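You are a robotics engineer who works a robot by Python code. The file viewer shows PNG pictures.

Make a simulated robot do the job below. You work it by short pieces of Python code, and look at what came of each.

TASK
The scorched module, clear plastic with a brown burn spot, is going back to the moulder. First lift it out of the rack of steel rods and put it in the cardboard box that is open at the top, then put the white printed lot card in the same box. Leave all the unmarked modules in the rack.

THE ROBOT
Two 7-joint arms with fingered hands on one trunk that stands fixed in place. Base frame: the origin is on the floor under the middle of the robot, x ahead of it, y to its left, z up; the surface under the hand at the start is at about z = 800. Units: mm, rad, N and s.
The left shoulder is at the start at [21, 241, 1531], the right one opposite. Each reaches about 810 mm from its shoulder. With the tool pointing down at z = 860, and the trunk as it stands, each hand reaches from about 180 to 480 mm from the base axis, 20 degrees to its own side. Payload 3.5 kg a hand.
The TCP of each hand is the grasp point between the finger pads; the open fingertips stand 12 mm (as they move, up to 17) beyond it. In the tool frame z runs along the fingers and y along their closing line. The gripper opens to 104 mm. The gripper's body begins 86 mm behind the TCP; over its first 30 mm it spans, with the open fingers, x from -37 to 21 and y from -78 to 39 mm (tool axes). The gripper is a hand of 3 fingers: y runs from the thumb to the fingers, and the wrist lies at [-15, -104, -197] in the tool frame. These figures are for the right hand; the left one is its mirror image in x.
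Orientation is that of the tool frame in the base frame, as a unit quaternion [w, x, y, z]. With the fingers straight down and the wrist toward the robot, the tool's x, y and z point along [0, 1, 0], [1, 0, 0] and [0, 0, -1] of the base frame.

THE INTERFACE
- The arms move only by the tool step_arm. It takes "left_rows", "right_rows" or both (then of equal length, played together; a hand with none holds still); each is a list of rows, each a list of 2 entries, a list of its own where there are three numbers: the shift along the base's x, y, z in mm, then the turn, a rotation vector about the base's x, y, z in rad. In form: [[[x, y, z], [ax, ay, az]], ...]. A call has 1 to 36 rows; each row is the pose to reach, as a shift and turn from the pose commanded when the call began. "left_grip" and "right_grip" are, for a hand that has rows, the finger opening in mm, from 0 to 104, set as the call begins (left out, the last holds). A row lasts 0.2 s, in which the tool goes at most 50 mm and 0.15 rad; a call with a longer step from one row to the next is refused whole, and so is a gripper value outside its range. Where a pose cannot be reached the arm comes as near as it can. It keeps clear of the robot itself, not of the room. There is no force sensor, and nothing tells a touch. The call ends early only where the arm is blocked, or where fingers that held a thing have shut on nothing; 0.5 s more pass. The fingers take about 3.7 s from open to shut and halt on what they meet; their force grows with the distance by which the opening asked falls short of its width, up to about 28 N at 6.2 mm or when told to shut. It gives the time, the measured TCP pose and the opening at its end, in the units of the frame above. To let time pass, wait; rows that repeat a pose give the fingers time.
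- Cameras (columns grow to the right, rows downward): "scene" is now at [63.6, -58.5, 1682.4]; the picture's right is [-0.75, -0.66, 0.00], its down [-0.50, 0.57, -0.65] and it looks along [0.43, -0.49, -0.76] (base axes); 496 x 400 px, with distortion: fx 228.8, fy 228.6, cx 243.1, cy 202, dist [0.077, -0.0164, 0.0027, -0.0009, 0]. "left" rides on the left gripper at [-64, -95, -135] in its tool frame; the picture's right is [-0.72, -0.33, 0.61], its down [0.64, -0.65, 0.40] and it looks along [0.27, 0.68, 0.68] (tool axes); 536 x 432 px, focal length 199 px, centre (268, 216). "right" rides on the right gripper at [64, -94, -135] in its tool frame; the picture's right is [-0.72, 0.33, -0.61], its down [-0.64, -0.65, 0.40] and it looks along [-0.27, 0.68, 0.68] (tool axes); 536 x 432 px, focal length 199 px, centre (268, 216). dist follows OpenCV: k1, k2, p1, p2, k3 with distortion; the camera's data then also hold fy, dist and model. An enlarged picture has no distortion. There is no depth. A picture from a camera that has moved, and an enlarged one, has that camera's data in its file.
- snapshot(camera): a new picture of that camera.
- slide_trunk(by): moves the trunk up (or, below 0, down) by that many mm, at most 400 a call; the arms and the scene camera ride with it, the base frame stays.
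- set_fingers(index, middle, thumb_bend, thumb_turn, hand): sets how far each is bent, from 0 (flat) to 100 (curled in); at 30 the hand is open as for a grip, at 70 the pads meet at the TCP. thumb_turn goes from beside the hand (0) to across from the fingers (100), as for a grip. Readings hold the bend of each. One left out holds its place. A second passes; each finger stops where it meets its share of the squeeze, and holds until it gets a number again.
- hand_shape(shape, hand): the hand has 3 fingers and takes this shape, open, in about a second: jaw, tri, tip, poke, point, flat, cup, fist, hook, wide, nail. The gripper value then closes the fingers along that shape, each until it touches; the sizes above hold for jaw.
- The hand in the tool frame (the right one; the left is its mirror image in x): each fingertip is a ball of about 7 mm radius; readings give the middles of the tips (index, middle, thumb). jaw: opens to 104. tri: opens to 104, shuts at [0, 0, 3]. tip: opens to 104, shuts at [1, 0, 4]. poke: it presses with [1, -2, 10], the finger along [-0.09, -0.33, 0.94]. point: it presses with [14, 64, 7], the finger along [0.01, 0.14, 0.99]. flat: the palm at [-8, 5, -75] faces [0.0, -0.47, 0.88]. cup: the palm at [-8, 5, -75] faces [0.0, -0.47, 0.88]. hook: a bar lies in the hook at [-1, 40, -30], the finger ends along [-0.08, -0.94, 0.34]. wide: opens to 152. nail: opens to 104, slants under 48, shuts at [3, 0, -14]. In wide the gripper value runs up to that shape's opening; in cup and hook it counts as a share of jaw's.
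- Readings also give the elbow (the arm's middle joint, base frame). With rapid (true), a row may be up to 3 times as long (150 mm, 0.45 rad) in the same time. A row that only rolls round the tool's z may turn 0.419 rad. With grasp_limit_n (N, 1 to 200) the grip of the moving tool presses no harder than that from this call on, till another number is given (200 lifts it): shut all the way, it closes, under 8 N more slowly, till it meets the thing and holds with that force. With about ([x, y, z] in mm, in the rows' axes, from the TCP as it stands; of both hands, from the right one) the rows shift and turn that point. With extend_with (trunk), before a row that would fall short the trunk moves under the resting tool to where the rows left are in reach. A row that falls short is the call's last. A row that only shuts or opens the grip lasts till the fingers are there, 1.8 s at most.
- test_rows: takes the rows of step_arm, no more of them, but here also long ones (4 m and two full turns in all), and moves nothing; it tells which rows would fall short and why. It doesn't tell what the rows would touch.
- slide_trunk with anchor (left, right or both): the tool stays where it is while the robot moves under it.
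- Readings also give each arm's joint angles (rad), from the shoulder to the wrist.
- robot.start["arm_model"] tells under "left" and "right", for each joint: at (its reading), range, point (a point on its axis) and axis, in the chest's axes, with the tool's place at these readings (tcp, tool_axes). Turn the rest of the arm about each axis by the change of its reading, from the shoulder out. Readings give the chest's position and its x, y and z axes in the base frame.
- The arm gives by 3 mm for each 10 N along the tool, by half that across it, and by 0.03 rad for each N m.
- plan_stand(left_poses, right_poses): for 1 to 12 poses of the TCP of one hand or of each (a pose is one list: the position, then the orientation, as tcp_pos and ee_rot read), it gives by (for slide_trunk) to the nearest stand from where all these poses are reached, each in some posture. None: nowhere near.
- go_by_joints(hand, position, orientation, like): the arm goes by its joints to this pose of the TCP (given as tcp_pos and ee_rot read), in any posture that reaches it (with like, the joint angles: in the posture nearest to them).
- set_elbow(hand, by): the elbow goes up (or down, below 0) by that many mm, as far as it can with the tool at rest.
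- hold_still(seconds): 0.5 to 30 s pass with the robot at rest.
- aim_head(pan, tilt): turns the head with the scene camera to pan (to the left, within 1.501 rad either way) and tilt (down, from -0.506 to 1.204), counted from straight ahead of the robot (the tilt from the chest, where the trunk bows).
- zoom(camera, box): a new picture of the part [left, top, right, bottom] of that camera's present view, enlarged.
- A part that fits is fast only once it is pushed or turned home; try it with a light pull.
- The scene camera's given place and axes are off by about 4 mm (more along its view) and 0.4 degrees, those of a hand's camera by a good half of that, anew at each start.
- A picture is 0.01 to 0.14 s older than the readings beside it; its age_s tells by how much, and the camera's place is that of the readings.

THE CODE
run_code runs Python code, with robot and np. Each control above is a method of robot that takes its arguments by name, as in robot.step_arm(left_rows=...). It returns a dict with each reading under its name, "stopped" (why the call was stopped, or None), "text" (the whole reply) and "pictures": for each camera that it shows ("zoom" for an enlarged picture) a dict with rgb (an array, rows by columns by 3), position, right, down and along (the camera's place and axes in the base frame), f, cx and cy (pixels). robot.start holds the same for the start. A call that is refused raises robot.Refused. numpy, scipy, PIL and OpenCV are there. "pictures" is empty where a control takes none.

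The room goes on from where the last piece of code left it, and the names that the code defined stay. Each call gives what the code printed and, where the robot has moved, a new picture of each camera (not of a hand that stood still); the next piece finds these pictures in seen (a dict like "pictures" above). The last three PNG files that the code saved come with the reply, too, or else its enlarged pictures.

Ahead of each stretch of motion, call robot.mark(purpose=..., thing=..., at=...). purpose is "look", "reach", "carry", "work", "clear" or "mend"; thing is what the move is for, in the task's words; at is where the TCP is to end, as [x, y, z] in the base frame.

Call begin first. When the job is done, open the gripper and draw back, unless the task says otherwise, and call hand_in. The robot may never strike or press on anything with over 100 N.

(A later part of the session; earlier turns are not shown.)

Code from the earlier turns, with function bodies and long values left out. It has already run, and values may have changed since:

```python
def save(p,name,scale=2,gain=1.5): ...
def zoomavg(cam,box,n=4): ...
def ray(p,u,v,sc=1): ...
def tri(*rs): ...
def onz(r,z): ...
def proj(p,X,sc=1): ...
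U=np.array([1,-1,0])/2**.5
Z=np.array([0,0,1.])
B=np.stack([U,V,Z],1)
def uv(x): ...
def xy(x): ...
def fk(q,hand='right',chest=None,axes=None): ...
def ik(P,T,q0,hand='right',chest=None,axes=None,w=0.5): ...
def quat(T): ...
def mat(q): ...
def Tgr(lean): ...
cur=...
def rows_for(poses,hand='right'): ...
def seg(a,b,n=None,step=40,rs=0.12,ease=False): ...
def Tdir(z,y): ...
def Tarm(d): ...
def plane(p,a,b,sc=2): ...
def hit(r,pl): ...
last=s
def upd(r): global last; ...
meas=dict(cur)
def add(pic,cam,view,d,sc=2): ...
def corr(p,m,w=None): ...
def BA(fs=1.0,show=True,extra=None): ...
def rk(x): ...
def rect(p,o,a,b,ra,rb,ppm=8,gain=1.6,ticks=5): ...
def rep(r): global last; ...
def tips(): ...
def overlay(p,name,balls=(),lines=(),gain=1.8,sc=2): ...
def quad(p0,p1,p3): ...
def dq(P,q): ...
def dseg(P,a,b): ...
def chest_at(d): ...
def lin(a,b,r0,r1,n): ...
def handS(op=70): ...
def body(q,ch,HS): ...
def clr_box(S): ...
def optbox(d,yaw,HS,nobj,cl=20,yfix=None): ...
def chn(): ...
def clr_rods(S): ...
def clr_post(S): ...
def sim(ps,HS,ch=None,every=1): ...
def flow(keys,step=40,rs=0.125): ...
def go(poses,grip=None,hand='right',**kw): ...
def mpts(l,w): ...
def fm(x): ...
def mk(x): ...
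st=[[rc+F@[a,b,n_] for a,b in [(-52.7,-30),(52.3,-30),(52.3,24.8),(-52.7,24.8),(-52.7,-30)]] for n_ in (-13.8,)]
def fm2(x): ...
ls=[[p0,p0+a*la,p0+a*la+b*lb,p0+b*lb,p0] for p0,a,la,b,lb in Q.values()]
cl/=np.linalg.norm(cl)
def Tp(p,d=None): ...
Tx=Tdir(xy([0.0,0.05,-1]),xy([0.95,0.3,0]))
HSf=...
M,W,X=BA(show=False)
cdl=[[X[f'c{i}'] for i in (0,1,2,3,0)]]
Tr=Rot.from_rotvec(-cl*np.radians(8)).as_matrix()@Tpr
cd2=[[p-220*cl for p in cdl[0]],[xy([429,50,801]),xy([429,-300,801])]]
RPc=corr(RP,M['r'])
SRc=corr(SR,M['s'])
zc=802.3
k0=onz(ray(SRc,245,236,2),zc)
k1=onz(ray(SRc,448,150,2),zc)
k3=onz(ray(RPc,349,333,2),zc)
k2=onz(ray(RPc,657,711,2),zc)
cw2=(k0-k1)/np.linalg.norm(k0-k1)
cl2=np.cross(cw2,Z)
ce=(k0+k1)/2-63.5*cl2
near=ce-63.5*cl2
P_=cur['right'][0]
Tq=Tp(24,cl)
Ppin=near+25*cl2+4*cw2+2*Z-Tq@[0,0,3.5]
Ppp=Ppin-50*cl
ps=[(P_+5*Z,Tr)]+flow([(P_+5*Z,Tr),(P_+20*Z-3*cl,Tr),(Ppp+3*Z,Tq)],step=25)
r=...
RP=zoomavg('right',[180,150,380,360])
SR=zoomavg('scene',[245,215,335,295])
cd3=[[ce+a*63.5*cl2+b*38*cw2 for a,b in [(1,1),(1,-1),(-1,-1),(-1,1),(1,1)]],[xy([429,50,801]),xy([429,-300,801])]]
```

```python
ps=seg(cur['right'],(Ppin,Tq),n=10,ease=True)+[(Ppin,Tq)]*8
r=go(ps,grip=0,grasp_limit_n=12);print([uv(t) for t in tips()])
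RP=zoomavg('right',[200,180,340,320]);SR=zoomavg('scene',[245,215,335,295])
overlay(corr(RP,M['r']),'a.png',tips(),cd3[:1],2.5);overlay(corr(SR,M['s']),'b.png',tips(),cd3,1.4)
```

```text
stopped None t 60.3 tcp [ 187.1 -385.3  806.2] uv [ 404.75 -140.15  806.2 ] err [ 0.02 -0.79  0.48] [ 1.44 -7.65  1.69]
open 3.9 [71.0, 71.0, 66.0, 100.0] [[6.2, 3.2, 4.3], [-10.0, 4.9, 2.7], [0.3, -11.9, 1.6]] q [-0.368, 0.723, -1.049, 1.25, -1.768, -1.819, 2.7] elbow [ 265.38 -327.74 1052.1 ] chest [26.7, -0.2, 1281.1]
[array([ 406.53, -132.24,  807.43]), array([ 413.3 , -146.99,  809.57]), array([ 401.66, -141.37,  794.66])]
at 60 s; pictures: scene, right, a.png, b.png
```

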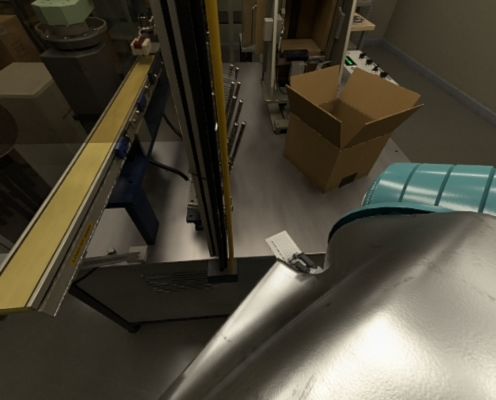

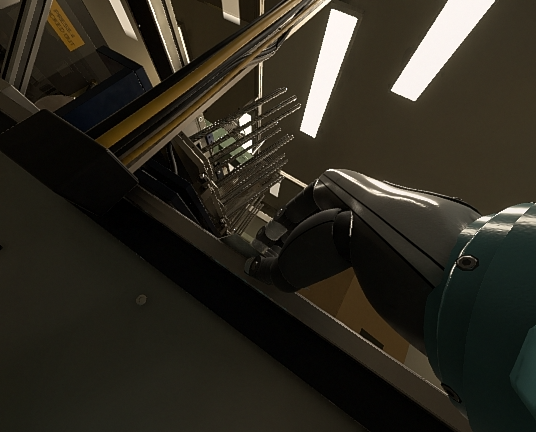

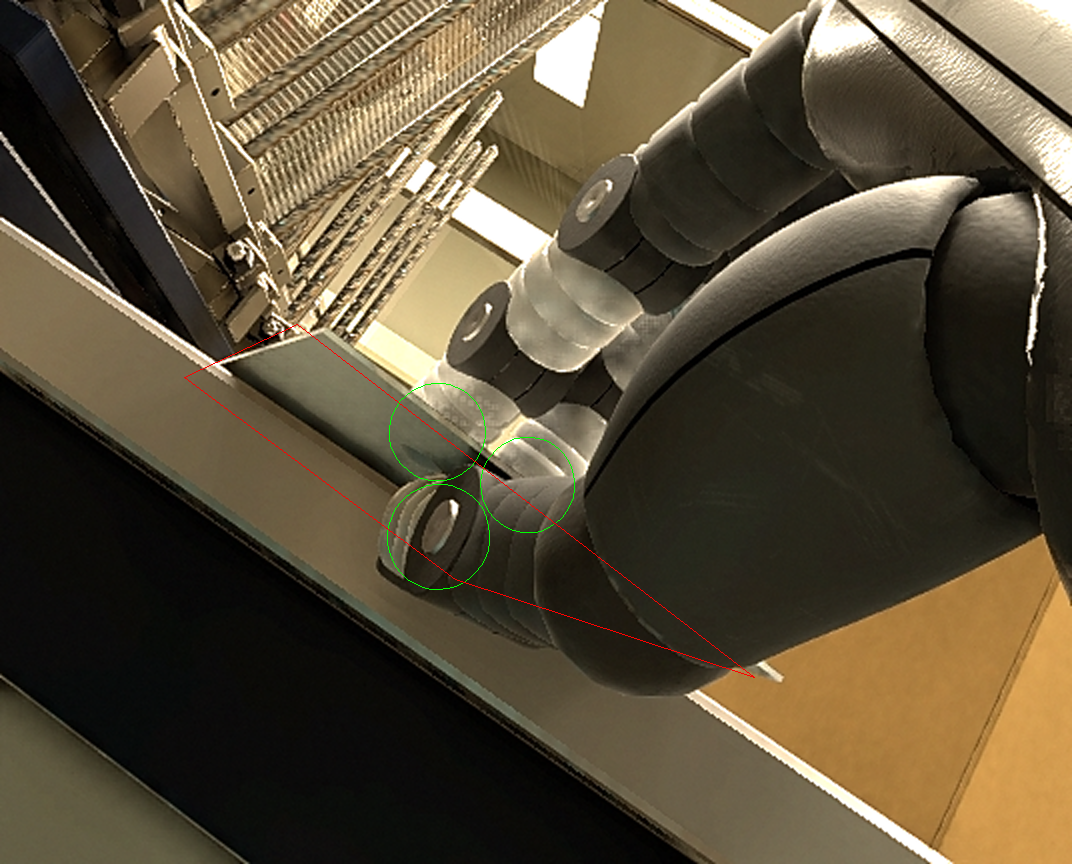

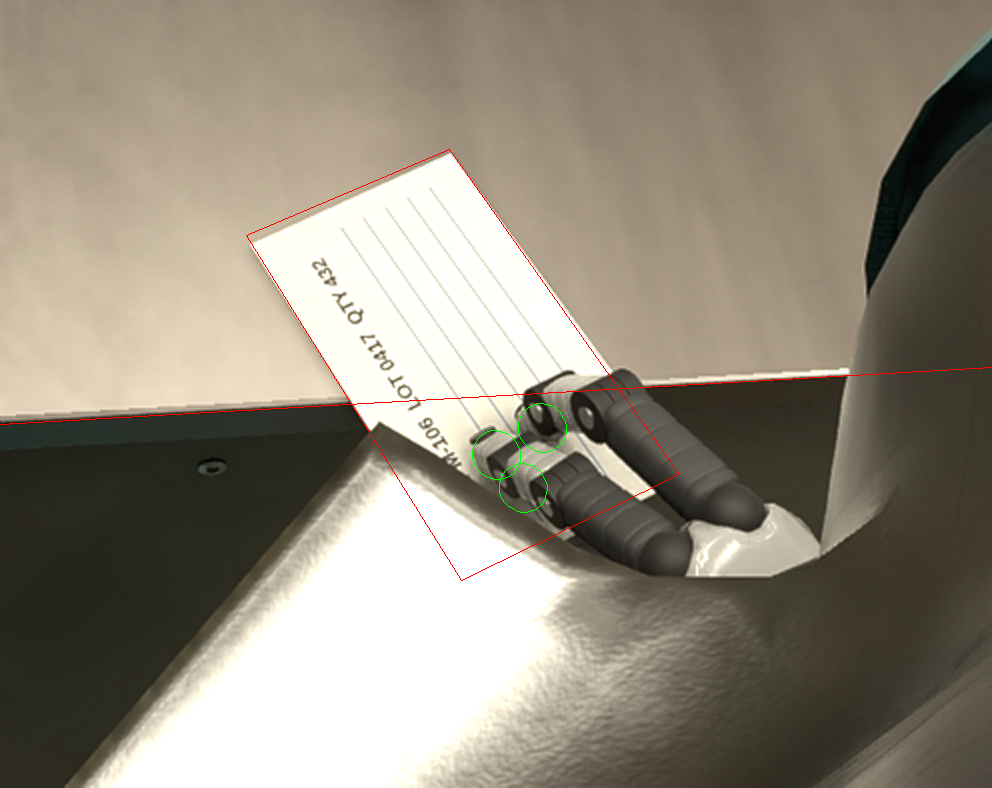

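```python
cardT=np.array([[a,y_*(b/105),b] for b in (40,75,105) for a in (-46,0,38) for y_ in (-25,25)])
HSc=np.r_[handS(30),np.c_[cardT,np.full(len(cardT),3)]]
def clr_table(S):
    p=S[:,:3]@B;return np.hypot(np.maximum(428-p[:,0],0),np.maximum(p[:,2]-801,0))-S[:,3]
Tb2=Tdir(xy([-0.15,0.04,-0.99]),xy([0.95,0.25,-0.2]))
K1=(xy([470,-140,925]),Tp(32))
pA=flow([cur['right'],(Ppin+35*Z+4*U,Tq),K1],step=22)
pB=flow([K1,(xy([580,-190,1110]),Tp(48)),(xy([705,-300,1235]),Tp(62)),(xy([766,-345,1170]),Tdir(xy([-0.02,0.04,-0.99]),xy([0.95,0.27,0]))),(xy([770,-351,1090]),Tb2),(xy([772,-353,1040]),Tb2)],step=36)
print(len(pA),len(pB),robot.test_rows(right_rows=rows_for(pA+pB))['text']);q=sim(pA+pB,HSc)
h=handS(10)
print([round(clr_table(np.c_[h[:,:3]@Tt.T+P,h[:,3]]).min()) for P,Tt in [cur['right']]+pA])
```

```text
9 22 every row is in reach
right fingertips at the last pose, as now bent (base frame): [[302.0, -791.0, 1036.0], [295.0, -807.0, 1035.0], [287.0, -790.0, 1039.0]]
0 [ 404. -140.  813.] [-0.38  0.75 -1.05  1.31 -1.77 -1.81  2.67] e0.0 box 229 rods 169 post 97 low 745 elb [ 271. -335. 1060.]
1 [ 406. -140.  829.] [-0.41  0.8  -1.04  1.4  -1.76 -1.82  2.63] e0.0 box 228 rods 161 post 98 low 760 elb [ 279. -344. 1071.]
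2 [ 410. -140.  848.] [-0.43  0.86 -1.04  1.51 -1.76 -1.82  2.58] e0.0 box 226 rods 152 post 100 low 779 elb [ 289. -353. 1085.]
3 [ 416. -140.  866.] [-0.46  0.93 -1.03  1.61 -1.74 -1.81  2.54] e0.0 box 222 rods 145 post 103 low 796 elb [ 302. -361. 1101.]
4 [ 426. -140.  882.] [-0.48  1.01 -1.02  1.71 -1.71 -1.8   2.51] e0.0 box 216 rods 138 post 107 low 811 elb [ 316. -367. 1118.]
5 [ 438. -140.  897.] [-0.5   1.09 -1.01  1.81 -1.66 -1.79  2.49] e0.0 box 209 rods 132 post 113 low 824 elb [ 332. -371. 1136.]
6 [ 452. -140.  911.] [-0.51  1.17 -0.99  1.89 -1.6  -1.77  2.48] e0.0 box 202 rods 127 post 119 low 834 elb [ 348. -372. 1156.]
7 [ 464. -140.  920.] [-0.52  1.24 -0.98  1.95 -1.55 -1.75  2.49] e0.0 box 196 rods 124 post 125 low 842 elb [ 362. -372. 1172.]
8 [ 470. -140.  925.] [-0.52  1.28 -0.98  1.98 -1.52 -1.75  2.49] e0.0 box 193 rods 123 post 128 low 845 elb [ 368. -371. 1180.]
9 [ 476. -141.  938.] [-0.54  1.34 -0.97  2.04 -1.48 -1.76  2.49] e0.0 box 189 rods 121 post 132 low 857 elb [ 380. -369. 1196.]
10 [ 488. -144.  963.] [-0.56  1.48 -0.98  2.15 -1.41 -1.79  2.52] e0.0 box 181 rods 119 post 142 low 879 elb [ 403. -360. 1230.]
11 [ 505. -150.  994.] [-0.56  1.67 -1.01  2.25 -1.3  -1.83  2.59] e0.0 box 168 rods 120 post 156 low 907 elb [ 429. -340. 1276.]
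12 [ 522. -158. 1024.] [-0.54  1.87 -1.07  2.34 -1.21 -1.85  2.71] e0.0 box 143 rods 125 post 172 low 934 elb [ 446. -312. 1324.]
13 [ 539. -167. 1052.] [-0.5   2.05 -1.15  2.38 -1.13 -1.83  2.87] e0.0 box 117 rods 128 post 171 low 960 elb [ 453. -282. 1371.]
14 [ 558. -177. 1080.] [-0.33  2.2  -1.29  2.4  -1.12 -1.69  3.  ] e0.0 box 90 rods 128 post 171 low 985 elb [ 435. -273. 1420.]
15 [ 578. -189. 1107.] [ 0.27  2.3  -1.55  2.37 -1.2  -1.21  3.  ] e0.0 box 63 rods 131 post 185 low 1010 elb [ 351. -333. 1457.]
16 [ 598. -202. 1133.] [ 0.75  2.41 -1.63  2.32 -1.26 -0.71  3.  ] e0.0 box 40 rods 139 post 185 low 1034 elb [ 268. -387. 1439.]
17 [ 617. -218. 1158.] [ 1.14  2.47 -1.61  2.24 -1.31 -0.27  3.  ] e0.0 box 20 rods 152 post 185 low 1057 elb [ 218. -421. 1385.]
18 [ 636. -236. 1181.] [ 1.41  2.46 -1.54  2.13 -1.24  0.09  2.89] e0.0 box 1 rods 167 post 185 low 1079 elb [ 206. -436. 1330.]
19 [ 656. -255. 1203.] [ 1.49  2.41 -1.46  2.   -1.16  0.29  2.82] e0.0 box 14 rods 179 post 185 low 1100 elb [ 219. -438. 1315.]
20 [ 677. -276. 1223.] [ 1.5   2.34 -1.37  1.85 -1.09  0.45  2.76] e0.0 box 18 rods 195 post 185 low 1117 elb [ 239. -436. 1312.]
21 [ 702. -297. 1235.] [ 1.48  2.24 -1.29  1.66 -1.05  0.62  2.7 ] e0.0 box 26 rods 218 post 185 low 1128 elb [ 269. -431. 1316.]
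22 [ 725. -315. 1229.] [ 1.38  2.13 -1.2   1.47 -1.07  0.75  2.72] e0.0 box 32 rods 241 post 185 low 1119 elb [ 302. -420. 1326.]
23 [ 740. -325. 1218.] [ 1.27  2.05 -1.12  1.33 -1.12  0.84  2.78] e0.0 box 40 rods 260 post 185 low 1106 elb [ 329. -407. 1334.]
24 [ 752. -334. 1203.] [ 1.16  1.95 -1.02  1.19 -1.18  0.95  2.82] e0.0 box 46 rods 276 post 185 low 1091 elb [ 356. -393. 1335.]
25 [ 762. -342. 1184.] [ 1.07  1.84 -0.9   1.03 -1.27  1.08  2.85] e0.0 box 48 rods 289 post 185 low 1073 elb [ 385. -375. 1327.]
26 [ 767. -347. 1153.] [ 1.03  1.72 -0.81  0.85 -1.37  1.19  2.82] e0.0 box 42 rods 297 post 185 low 1041 elb [ 411. -356. 1309.]
27 [ 769. -350. 1117.] [ 1.01  1.64 -0.82  0.74 -1.38  1.2   2.78] e0.0 box 30 rods 286 post 185 low 1004 elb [ 425. -343. 1295.]
28 [ 770. -351. 1082.] [ 0.96  1.61 -0.9   0.7  -1.28  1.13  2.74] e0.0 box 25 rods 281 post 185 low 969 elb [ 430. -337. 1287.]
29 [ 771. -353. 1054.] [ 0.91  1.59 -0.98  0.67 -1.16  1.05  2.7 ] e0.0 box 27 rods 278 post 184 low 940 elb [ 433. -335. 1280.]
30 [ 772. -353. 1040.] [ 0.88  1.58 -1.01  0.65 -1.11  1.02  2.67] e0.0 box 27 rods 276 post 184 low 926 elb [ 435. -332. 1276.]
[12, 15, 18, 30, 44, 59, 74, 88, 98, 102]
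at 60 s; pictures: scene
```

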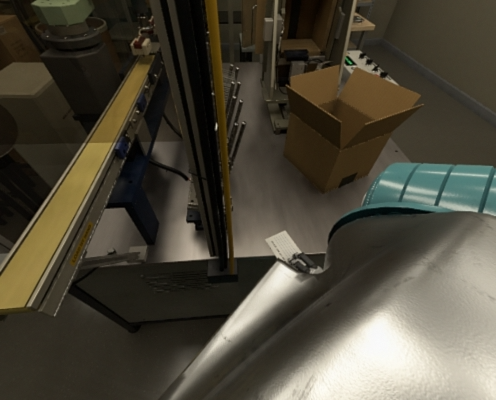

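```python
K1=(xy([462,-140,900]),Tp(32))
pA=flow([cur['right'],(Ppin+35*Z+4*U,Tq),K1],step=20)
robot.mark(purpose='carry',thing='white printed lot card',at=list(map(float,xy([772,-353,958]))))
r=go(pA);print([uv(t) for t in tips()])
RP=zoomavg('right',[170,170,340,340]);SR=zoomavg('scene',[240,185,340,285])
overlay(corr(RP,M['r']),'a.png',tips(),[],2.2);overlay(corr(SR,M['s']),'b.png',tips(),[],1.4)
```

```text
stopped None t 62.5 tcp [ 227.7 -424.6  899.7] uv [ 461.25 -139.23  899.7 ] err [ 0.01  1.08 -0.3 ] [ 1.49 -1.03  0.39]
open 1.5 [71.0, 71.0, 68.0, 100.0] [[7.2, 3.0, 4.5], [-10.9, 5.6, 2.6], [0.8, -8.8, 2.0]] q [-0.51, 1.182, -0.97, 1.878, -1.562, -1.714, 2.513] elbow [ 350.58 -371.66 1159.8 ] chest [26.7, -0.3, 1281.1]
[array([ 462.74, -130.35,  899.87]), array([ 470.85, -146.54,  903.06]), array([ 458.24, -139.87,  891.18])]
at 62 s; pictures: scene, right, a.png, b.png
```

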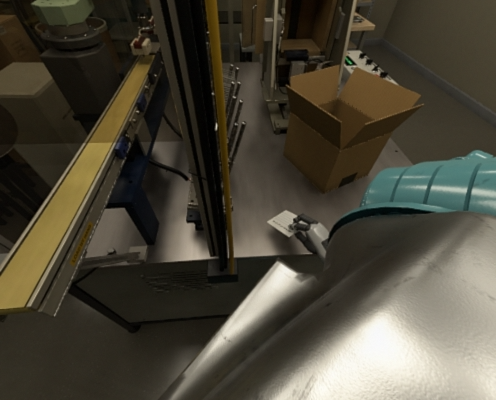

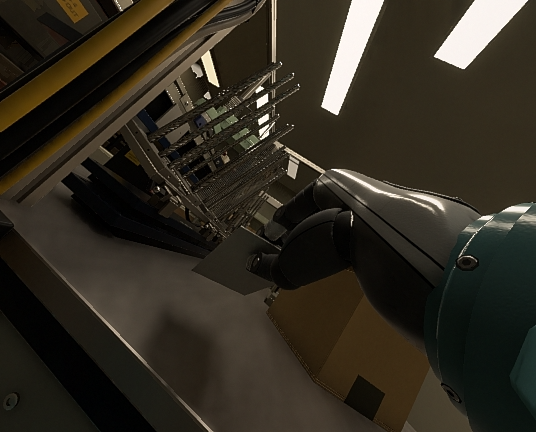

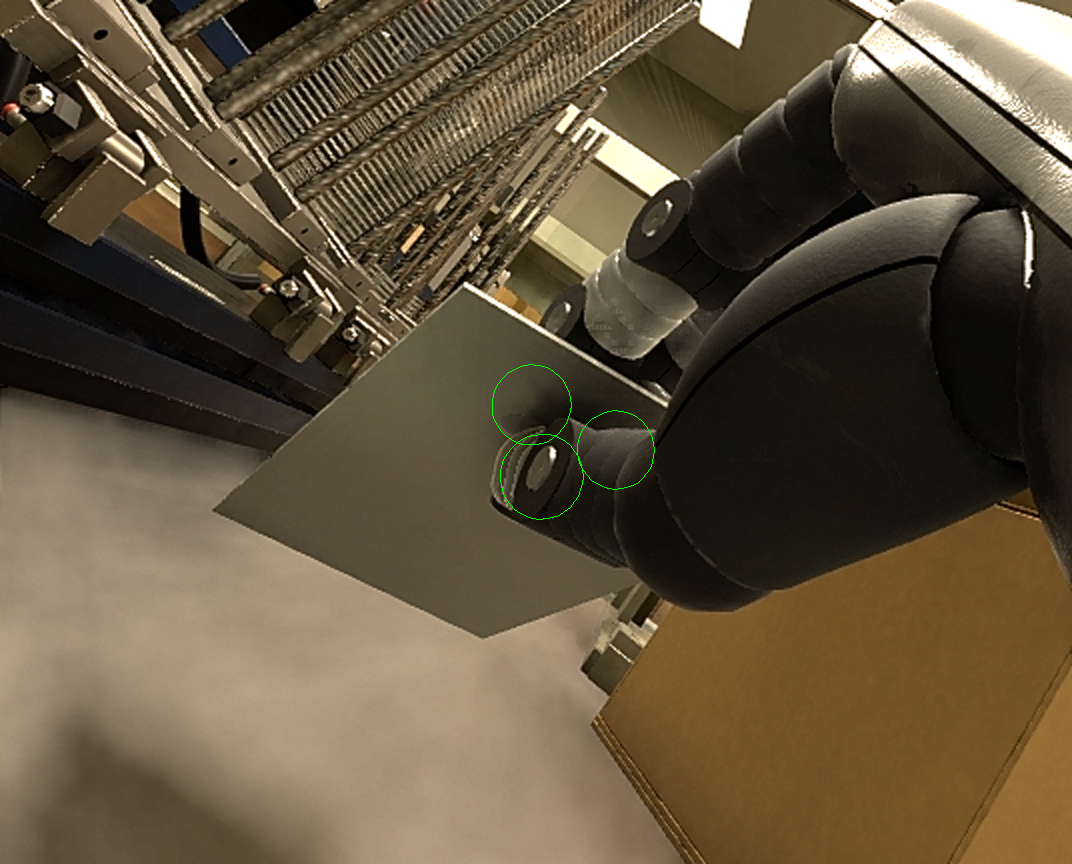

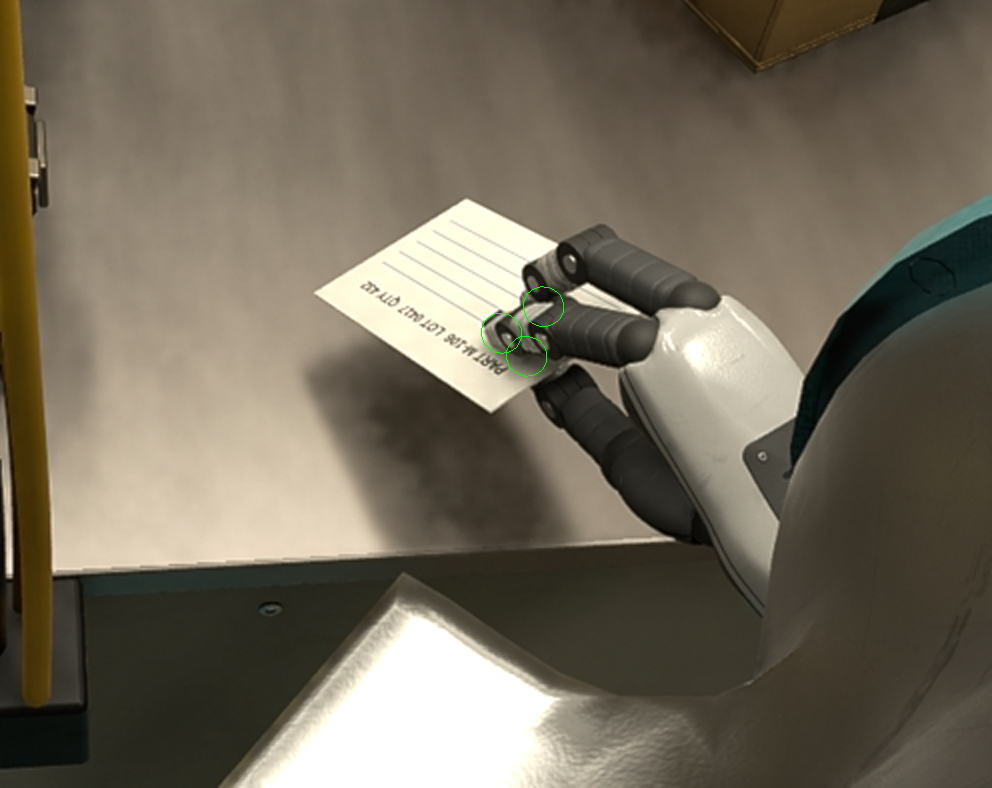

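```python
RPc=corr(RP,M['r']);SRc=corr(SR,M['s']);Pm,Tm=meas['right']
ks=[]
for a,b in [((214,511),(314,292)),((483,638),(466,198)),((466,284),(492,413))]:
    x,e=tri(ray(RPc,*a,2),ray(SRc,*b,2));ks.append(Tm.T@(x-Pm));print(ks[-1],e)
cardT=np.array([ks[2]+(ks[0]-ks[2])*b+(ks[1]-ks[0])*a for b in (0,0.25,0.5,0.75,1) for a in (0,0.5,1)])
HSc=np.r_[handS(30),np.c_[cardT,np.full(len(cardT),4)]]
def jsim(ps):
    q=np.array(last['right_joint angles']);ch=chn();qs=[q];cb=[]
    for P,Tt in ps:
        q,e=ik(P,Tt,q,chest=ch[0],axes=ch[1]);qs.append(q);S,_,_=body(q,ch,HSc);cb.append([clr_box(S).min(),clr_rods(S).min(),clr_post(S).min(),clr_table(S).min(),-e])
    qs=np.array(qs);return np.abs(np.diff(qs,axis=0)).sum(0),qs.min(0),qs.max(0),np.min(cb,0)
tail=[(xy([768,-345,1180]),Tdir(xy([-0.02,0.04,-0.99]),xy([0.95,0.27,0]))),(xy([770,-351,1090]),Tb2),(xy([772,-353,1040]),Tb2)]
cands={'a':[(xy([590,-150,1020]),Tp(62)),(xy([660,-175,1170]),Tp(72)),(xy([735,-275,1240]),Tp(76))],
'b':[(xy([580,-150,1010]),Tp(55)),(xy([670,-170,1170]),Tp(62)),(xy([755,-275,1235]),Tp(68))],
'c':[(xy([570,-150,1010]),Tp(68)),(xy([640,-175,1170]),Tp(80)),(xy([725,-275,1245]),Tp(84))]}
PB={}
for k,v in cands.items():
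    PB[k]=flow([cur['right']]+v+tail,step=38);print(k,len(PB[k]),*jsim(PB[k]),robot.test_rows(right_rows=rows_for(PB[k]))['text'].split('\n')[0],sep='\n  ')
```

```text
[ 25.38  -5.45 106.08] [0.69, 0.69]
[-49.52   4.66 100.9 ] [0.67, 0.67]
[ 34.76  -5.78 -21.93] [0.81, 0.81]
a
  22
  [1.99 2.05 1.07 2.08 1.12 2.8  0.95]
  [-0.53  1.18 -1.15  0.65 -1.56 -1.71  2.51]
  [ 0.77  2.42 -0.31  2.31 -0.74  1.03  3.  ]
  [  7.26 120.86 134.42  37.17  -0.01]
  every row is in reach
b
  23
  [2.2  1.99 1.08 2.07 1.06 2.88 1.06]
  [-0.53  1.18 -1.22  0.65 -1.56 -1.71  2.51]
  [ 0.98  2.38 -0.47  2.3  -0.83  1.09  3.  ]
  [  9.78 125.02 135.21  38.66  -0.  ]
  every row is in reach
c
  23
  [1.85 2.13 1.09 2.19 1.11 2.76 0.93]
  [-0.53  1.18 -1.12  0.65 -1.56 -1.71  2.51]
  [ 0.59  2.48 -0.22  2.36 -0.66  1.    3.  ]
  [  9.99 118.69 133.04  34.65  -0.01]
  every row is in reach
at 62 s; pictures: scene
```

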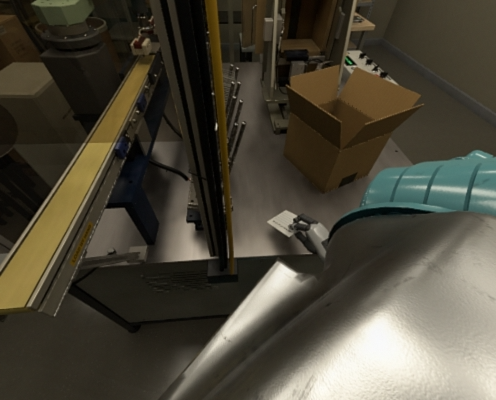

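```python
v=[(xy([570,-140,1010]),Tp(60)),(xy([655,-155,1185]),Tp(68)),(xy([735,-255,1255]),Tp(72))]
tail[0]=(xy([768,-345,1195]),tail[0][1])
pB=flow([cur['right']]+v+tail,step=38);js=jsim(pB);tx=robot.test_rows(right_rows=rows_for(pB))['text'];print(len(pB),*js,tx,sep='\n')
if js[3][:4].min()>24 and tx.startswith('every'):
    r=go(pB)
    S,_,_=body(np.array(last['right_joint angles']),chn(),HSc);print(clr_box(S).min(0).round())
    q=np.array(last['right_joint angles'])
    for d in range(270,351,20):
        ch=chest_at(d);P=meas['right'][0]-Z*(d-250)
        q,e=ik(P,Tb2,q,chest=ch[0],axes=ch[1]);S,_,_=body(q,ch,HSc);c_=clr_box(S).min(0);print(d,uv(P).round(),q,round(e,1),c_.min().round(),c_.argmin())
else: q=sim(pB,HSc)
```

```text
23
[2.06 2.15 1.08 2.2  1.1  2.82 0.9 ]
[-0.53  1.18 -1.13  0.65 -1.56 -1.71  2.51]
[ 0.76  2.48 -0.25  2.36 -0.73  1.03  3.  ]
[ 31.09 108.95 133.75  37.36  -0.01]
every row is in reach
right fingertips at the last pose, as now bent (base frame): [[302.0, -791.0, 1036.0], [296.0, -808.0, 1035.0], [289.0, -791.0, 1039.0]]
stopped None t 67.6 tcp [ 295.7 -797.2 1038.7] uv [ 772.8  -354.61 1038.7 ] err [-0.58 -1.7  -1.3 ] [ 1.28 -4.97 -5.03]
open 0.3 [70.0, 71.0, 68.0, 100.0] [[5.7, 2.1, 3.3], [-11.0, 5.7, 2.8], [0.8, -8.8, 2.0]] q [-0.258, 1.691, -0.243, 0.644, -0.681, 0.92, 2.567] elbow [ 438.55 -323.85 1295.4 ] chest [26.9, -0.3, 1280.3]
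[436. 372. 312. 258. 214. 214. 188. 169. 174. 152. 133. 118. 108. 104.  94.  73.  61.  67.  84. 101. 103. 104.  97.  91.  84.  80.  71.  63.  55.  55.  94.  93.  93.  93.  76.  67.  91.  90.  55.
  77.  76.  45.  65.  65.  44.  61.  60.  43.  57.  56.]
270 [ 773. -355. 1019.] [-0.2   1.69 -0.31  0.64 -0.66  0.92  2.55] 0.0 43.0 47
290 [ 773. -355.  999.] [-0.1   1.71 -0.44  0.66 -0.6   0.9   2.53] 0.0 38.0 16
310 [ 773. -355.  979.] [-0.03  1.73 -0.55  0.68 -0.53  0.89  2.51] 0.0 25.0 15
330 [ 773. -355.  959.] [ 0.03  1.75 -0.65  0.7  -0.47  0.87  2.48] 0.0 14.0 15
350 [ 773. -355.  939.] [ 0.09  1.77 -0.73  0.72 -0.42  0.86  2.46] 0.0 3.0 14
at 68 s; pictures: scene, right
```

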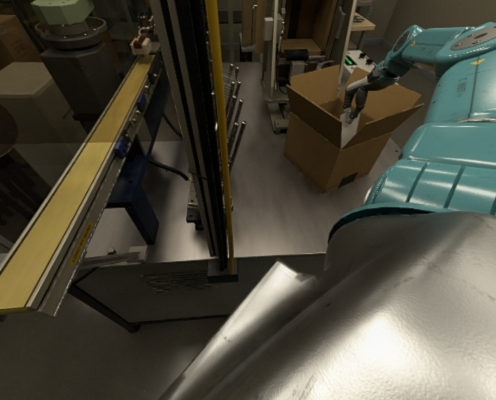

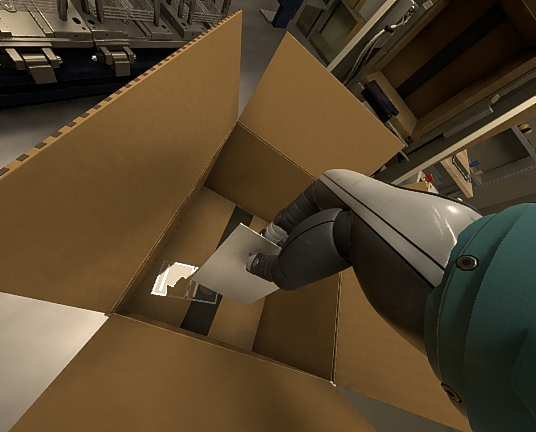

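```python
robot.mark(purpose='carry',thing='white printed lot card',at=list(map(float,cur['right'][0]-78*Z)))
r=robot.slide_trunk(by=-78);cur['right']=(cur['right'][0]-78*Z,Tb2);rep(r)
if not r['stopped']:
    robot.mark(purpose='clear',thing='white printed lot card',at=list(map(float,cur['right'][0])))
    r=go([cur['right']],grip=45)
RO=zoomavg('right',[130,150,330,350]);save(RO,'a.png',2,1.8)
```

```text
stopped None t 69.1 tcp [ 295.7 -795.5  961.5] uv [ 771.59 -353.41  961.5 ] err [-0.58 -0.   -0.5 ] [-5.3  -1.74 -5.55]
open 0.3 [70.0, 71.0, 68.0, 100.0] [[5.7, 2.1, 3.3], [-11.0, 5.7, 2.8], [0.8, -8.8, 2.0]] q [-0.017, 1.787, -0.688, 0.744, -0.372, 0.836, 2.461] elbow [ 445.97 -313.46 1242.1 ] chest [46.6, -0.6, 1202.5]
stopped None t 70.7 tcp [ 296.  -795.5  961.2] uv [ 771.81 -353.2   961.2 ] err [-0.28 -0.   -0.8 ] [-5.3  -1.74 -5.55]
open 42.9 [53.0, 52.0, 54.0, 100.0] [[6.0, 30.0, 4.2], [-12.1, 30.1, 3.3], [-0.4, -30.3, 2.4]] q [-0.017, 1.787, -0.688, 0.744, -0.372, 0.836, 2.461] elbow [ 449.44 -310.84 1245.4 ] chest [47.1, -0.6, 1202.3]
at 71 s; pictures: scene, right, left, a.png
```

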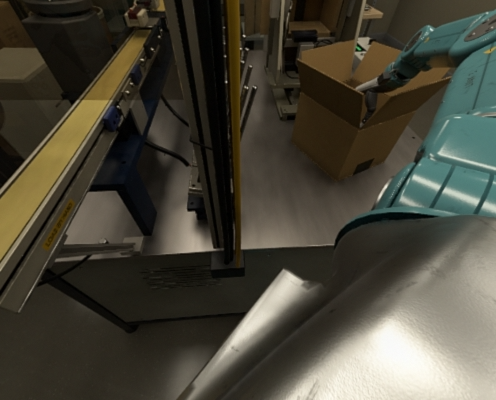

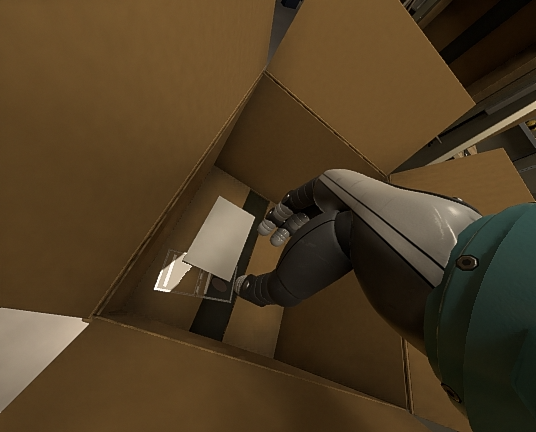

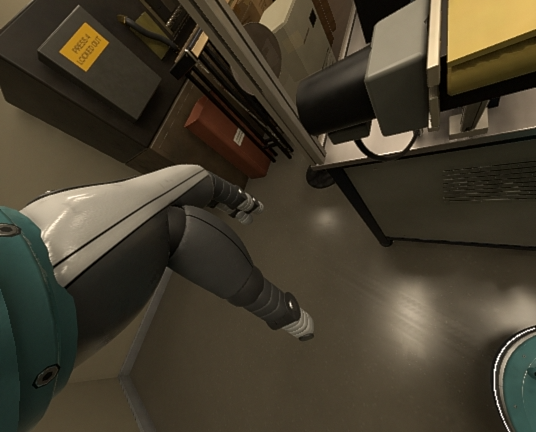

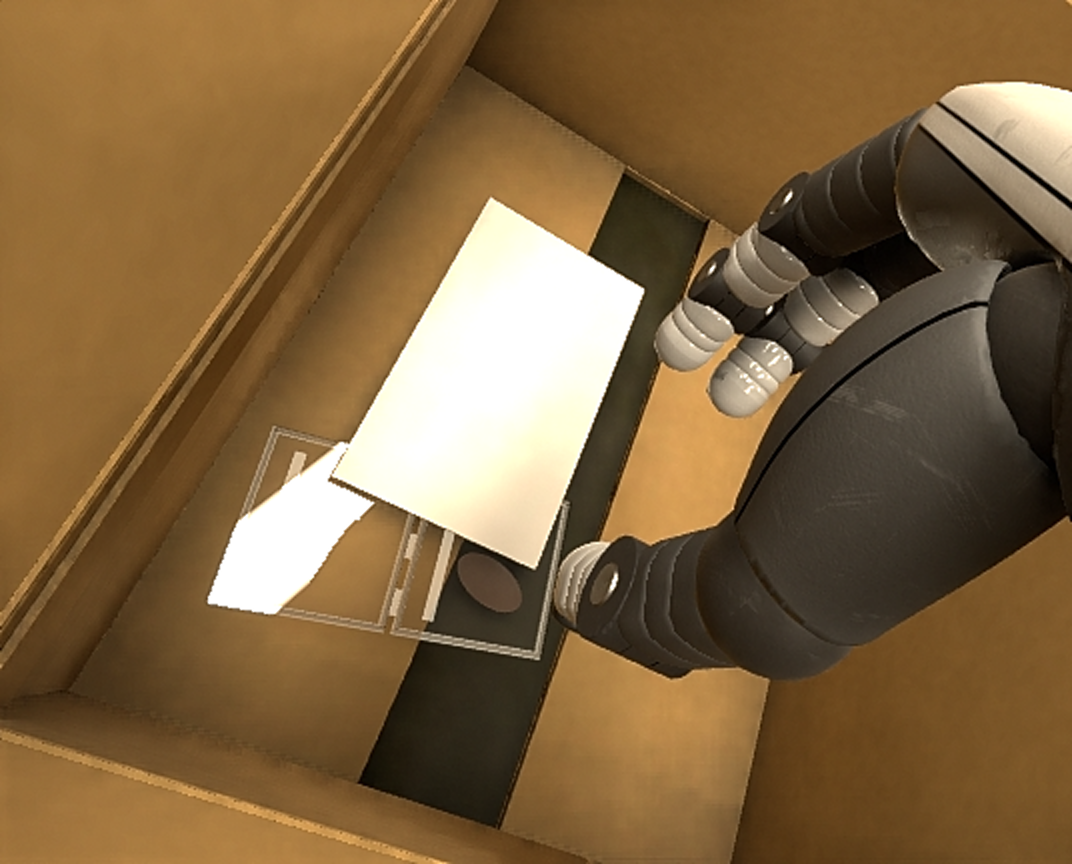

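```python
Pf=xy([680,-300,1215])
robot.mark(purpose='clear',thing='cardboard box',at=list(map(float,Pf)))
r=robot.slide_trunk(by=100);cur['right']=(cur['right'][0]+100*Z,Tb2);rep(r)
ps=flow([cur['right'],(xy([760,-346,1125]),Tb2),(Pf,Tx)],step=26)
tx=robot.test_rows(right_rows=rows_for(ps))['text'];print(tx);q=sim(ps,handS(104),every=2)
if not r['stopped'] and tx.startswith('every'): r=go(ps,grip=104)
SS=zoomavg('scene',[205,45,265,115]);overlay(corr(SS,M['s']),'a.png',[],st,1.8)
RS=zoomavg('right',[0,0,536,432]);overlay(corr(RS,M['r']),'b.png',[],ls+st,1.5)
```

```text
stopped None t 72.4 tcp [ 297.6 -796.6 1060.1] uv [ 773.72 -352.85 1060.1 ] err [ 1.32 -1.1  -1.9 ] [ 1.28 -5.13 -3.3 ]
open 42.9 [53.0, 52.0, 54.0, 100.0] [[6.0, 30.0, 4.2], [-12.1, 30.1, 3.3], [-0.4, -30.3, 2.4]] q [-0.51, 1.78, -0.298, 0.632, -0.321, 0.871, 2.461] elbow [ 447.95 -310.63 1333.9 ] chest [22.5, -0.3, 1303.4]
every row is in reach
right fingertips at the last pose, as now bent (base frame): [[298.0, -702.0, 1212.0], [290.0, -717.0, 1211.0], [242.0, -679.0, 1211.0]]
0 [ 771. -353. 1071.] [-0.43  1.8  -0.38  0.65 -0.32  0.88  2.47] e0.0 box 34 rods 284 post 181 low 1050 elb [ 446. -313. 1341.]
2 [ 764. -348. 1112.] [-0.17  1.91 -0.65  0.77 -0.28  0.88  2.5 ] e0.0 box 43 rods 293 post 183 low 1092 elb [ 435. -316. 1379.]
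4 [ 746. -338. 1154.] [ 0.02  2.06 -0.86  0.98 -0.24  0.83  2.53] e0.0 box 57 rods 299 post 187 low 1134 elb [ 412. -319. 1425.]
6 [ 718. -322. 1188.] [ 0.2   2.23 -0.99  1.26 -0.22  0.72  2.53] e0.0 box 77 rods 287 post 189 low 1171 elb [ 373. -324. 1469.]
8 [ 687. -304. 1211.] [ 0.33  2.38 -1.06  1.5  -0.21  0.6   2.51] e0.0 box 94 rods 269 post 189 low 1198 elb [ 332. -329. 1499.]
9 [ 680. -300. 1215.] [ 0.36  2.41 -1.07  1.56 -0.21  0.57  2.51] e0.0 box 98 rods 265 post 189 low 1201 elb [ 323. -330. 1504.]
stopped None t 74.8 tcp [ 268.1 -692.2 1214.4] uv [ 679.03 -299.88 1214.4 ] err [-0.6   0.76 -0.6 ] [-5.93 -5.32 -1.7 ]
open 103.4 [30.0, 30.0, 30.0, 97.0] [[6.0, 57.9, 2.7], [-10.5, 58.3, 4.3], [0.3, -60.0, 1.7]] q [0.365, 2.412, -1.08, 1.567, -0.208, 0.557, 2.505] elbow [ 322.09 -329.44 1505.6 ] chest [22.2, -0.1, 1303.5]
at 75 s; pictures: scene, right, left, a.png, b.png
```

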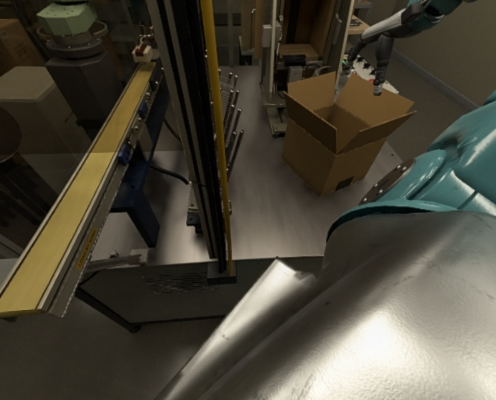

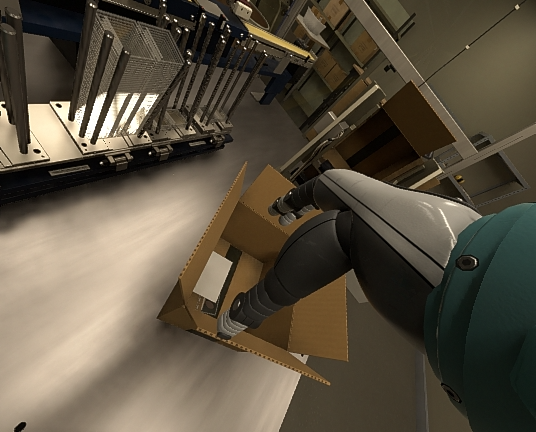

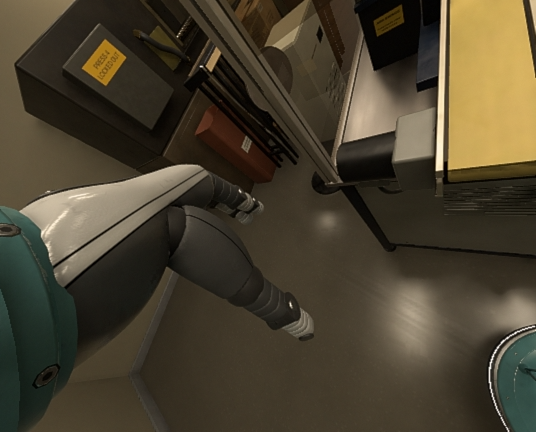

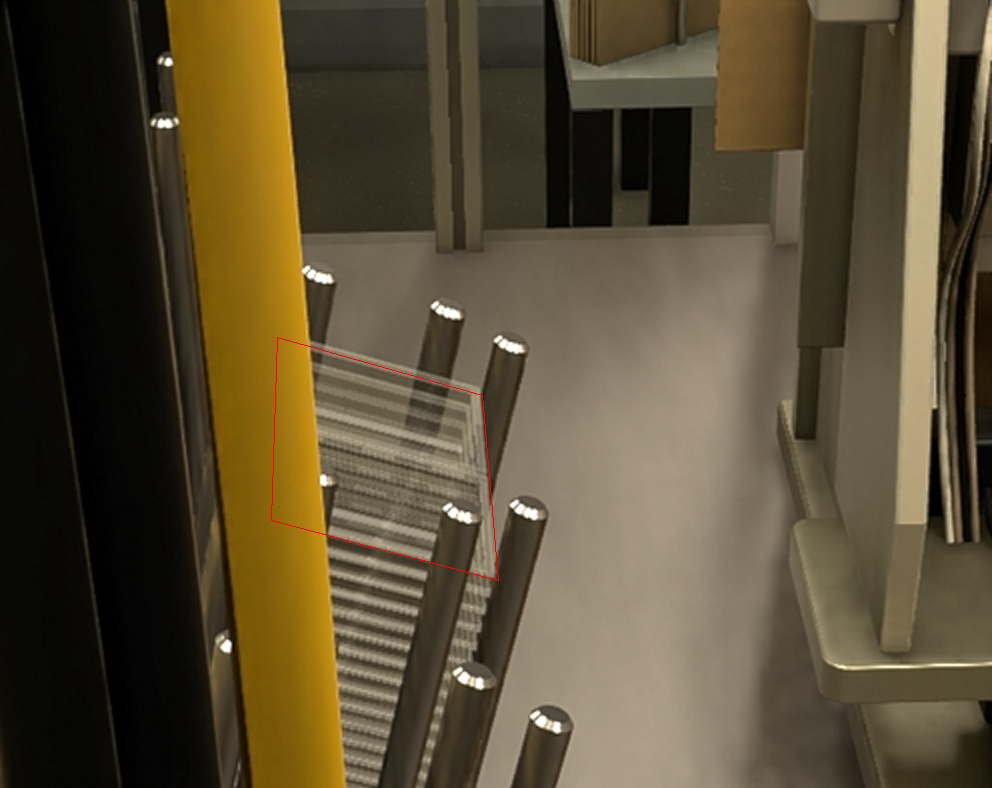

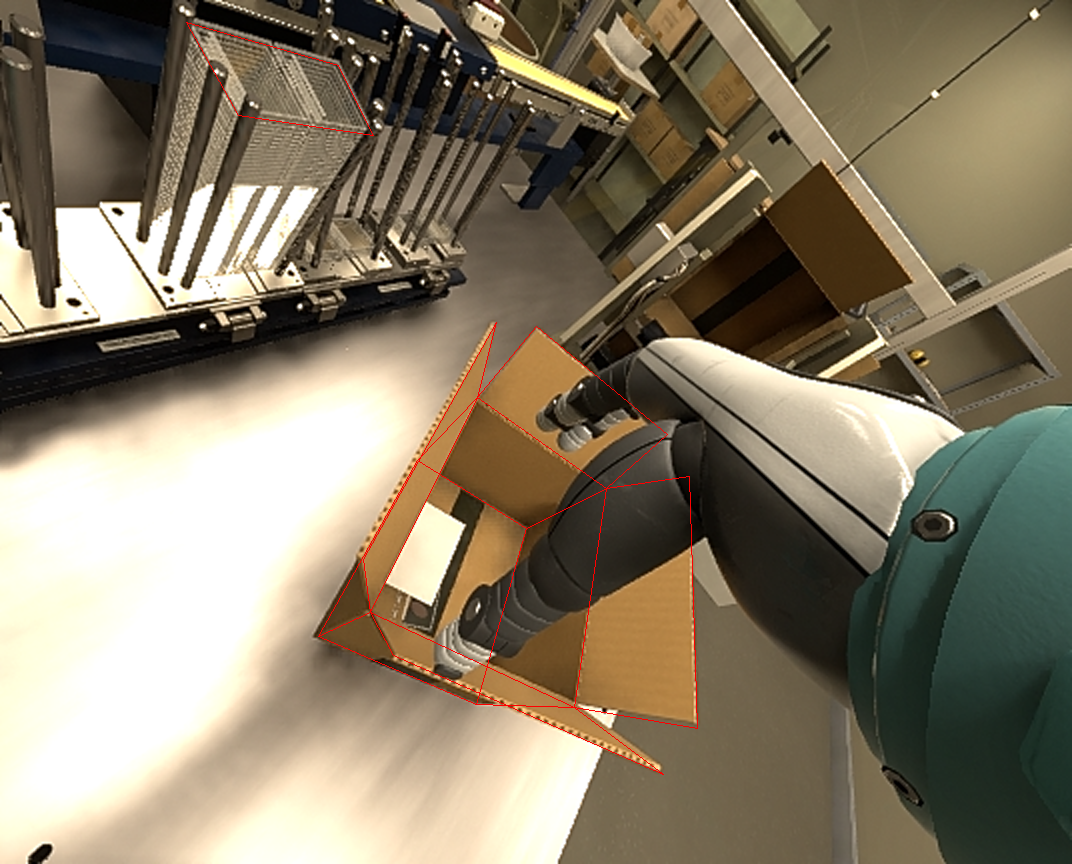

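Request:
hand_in()

```text
Handed in.
```

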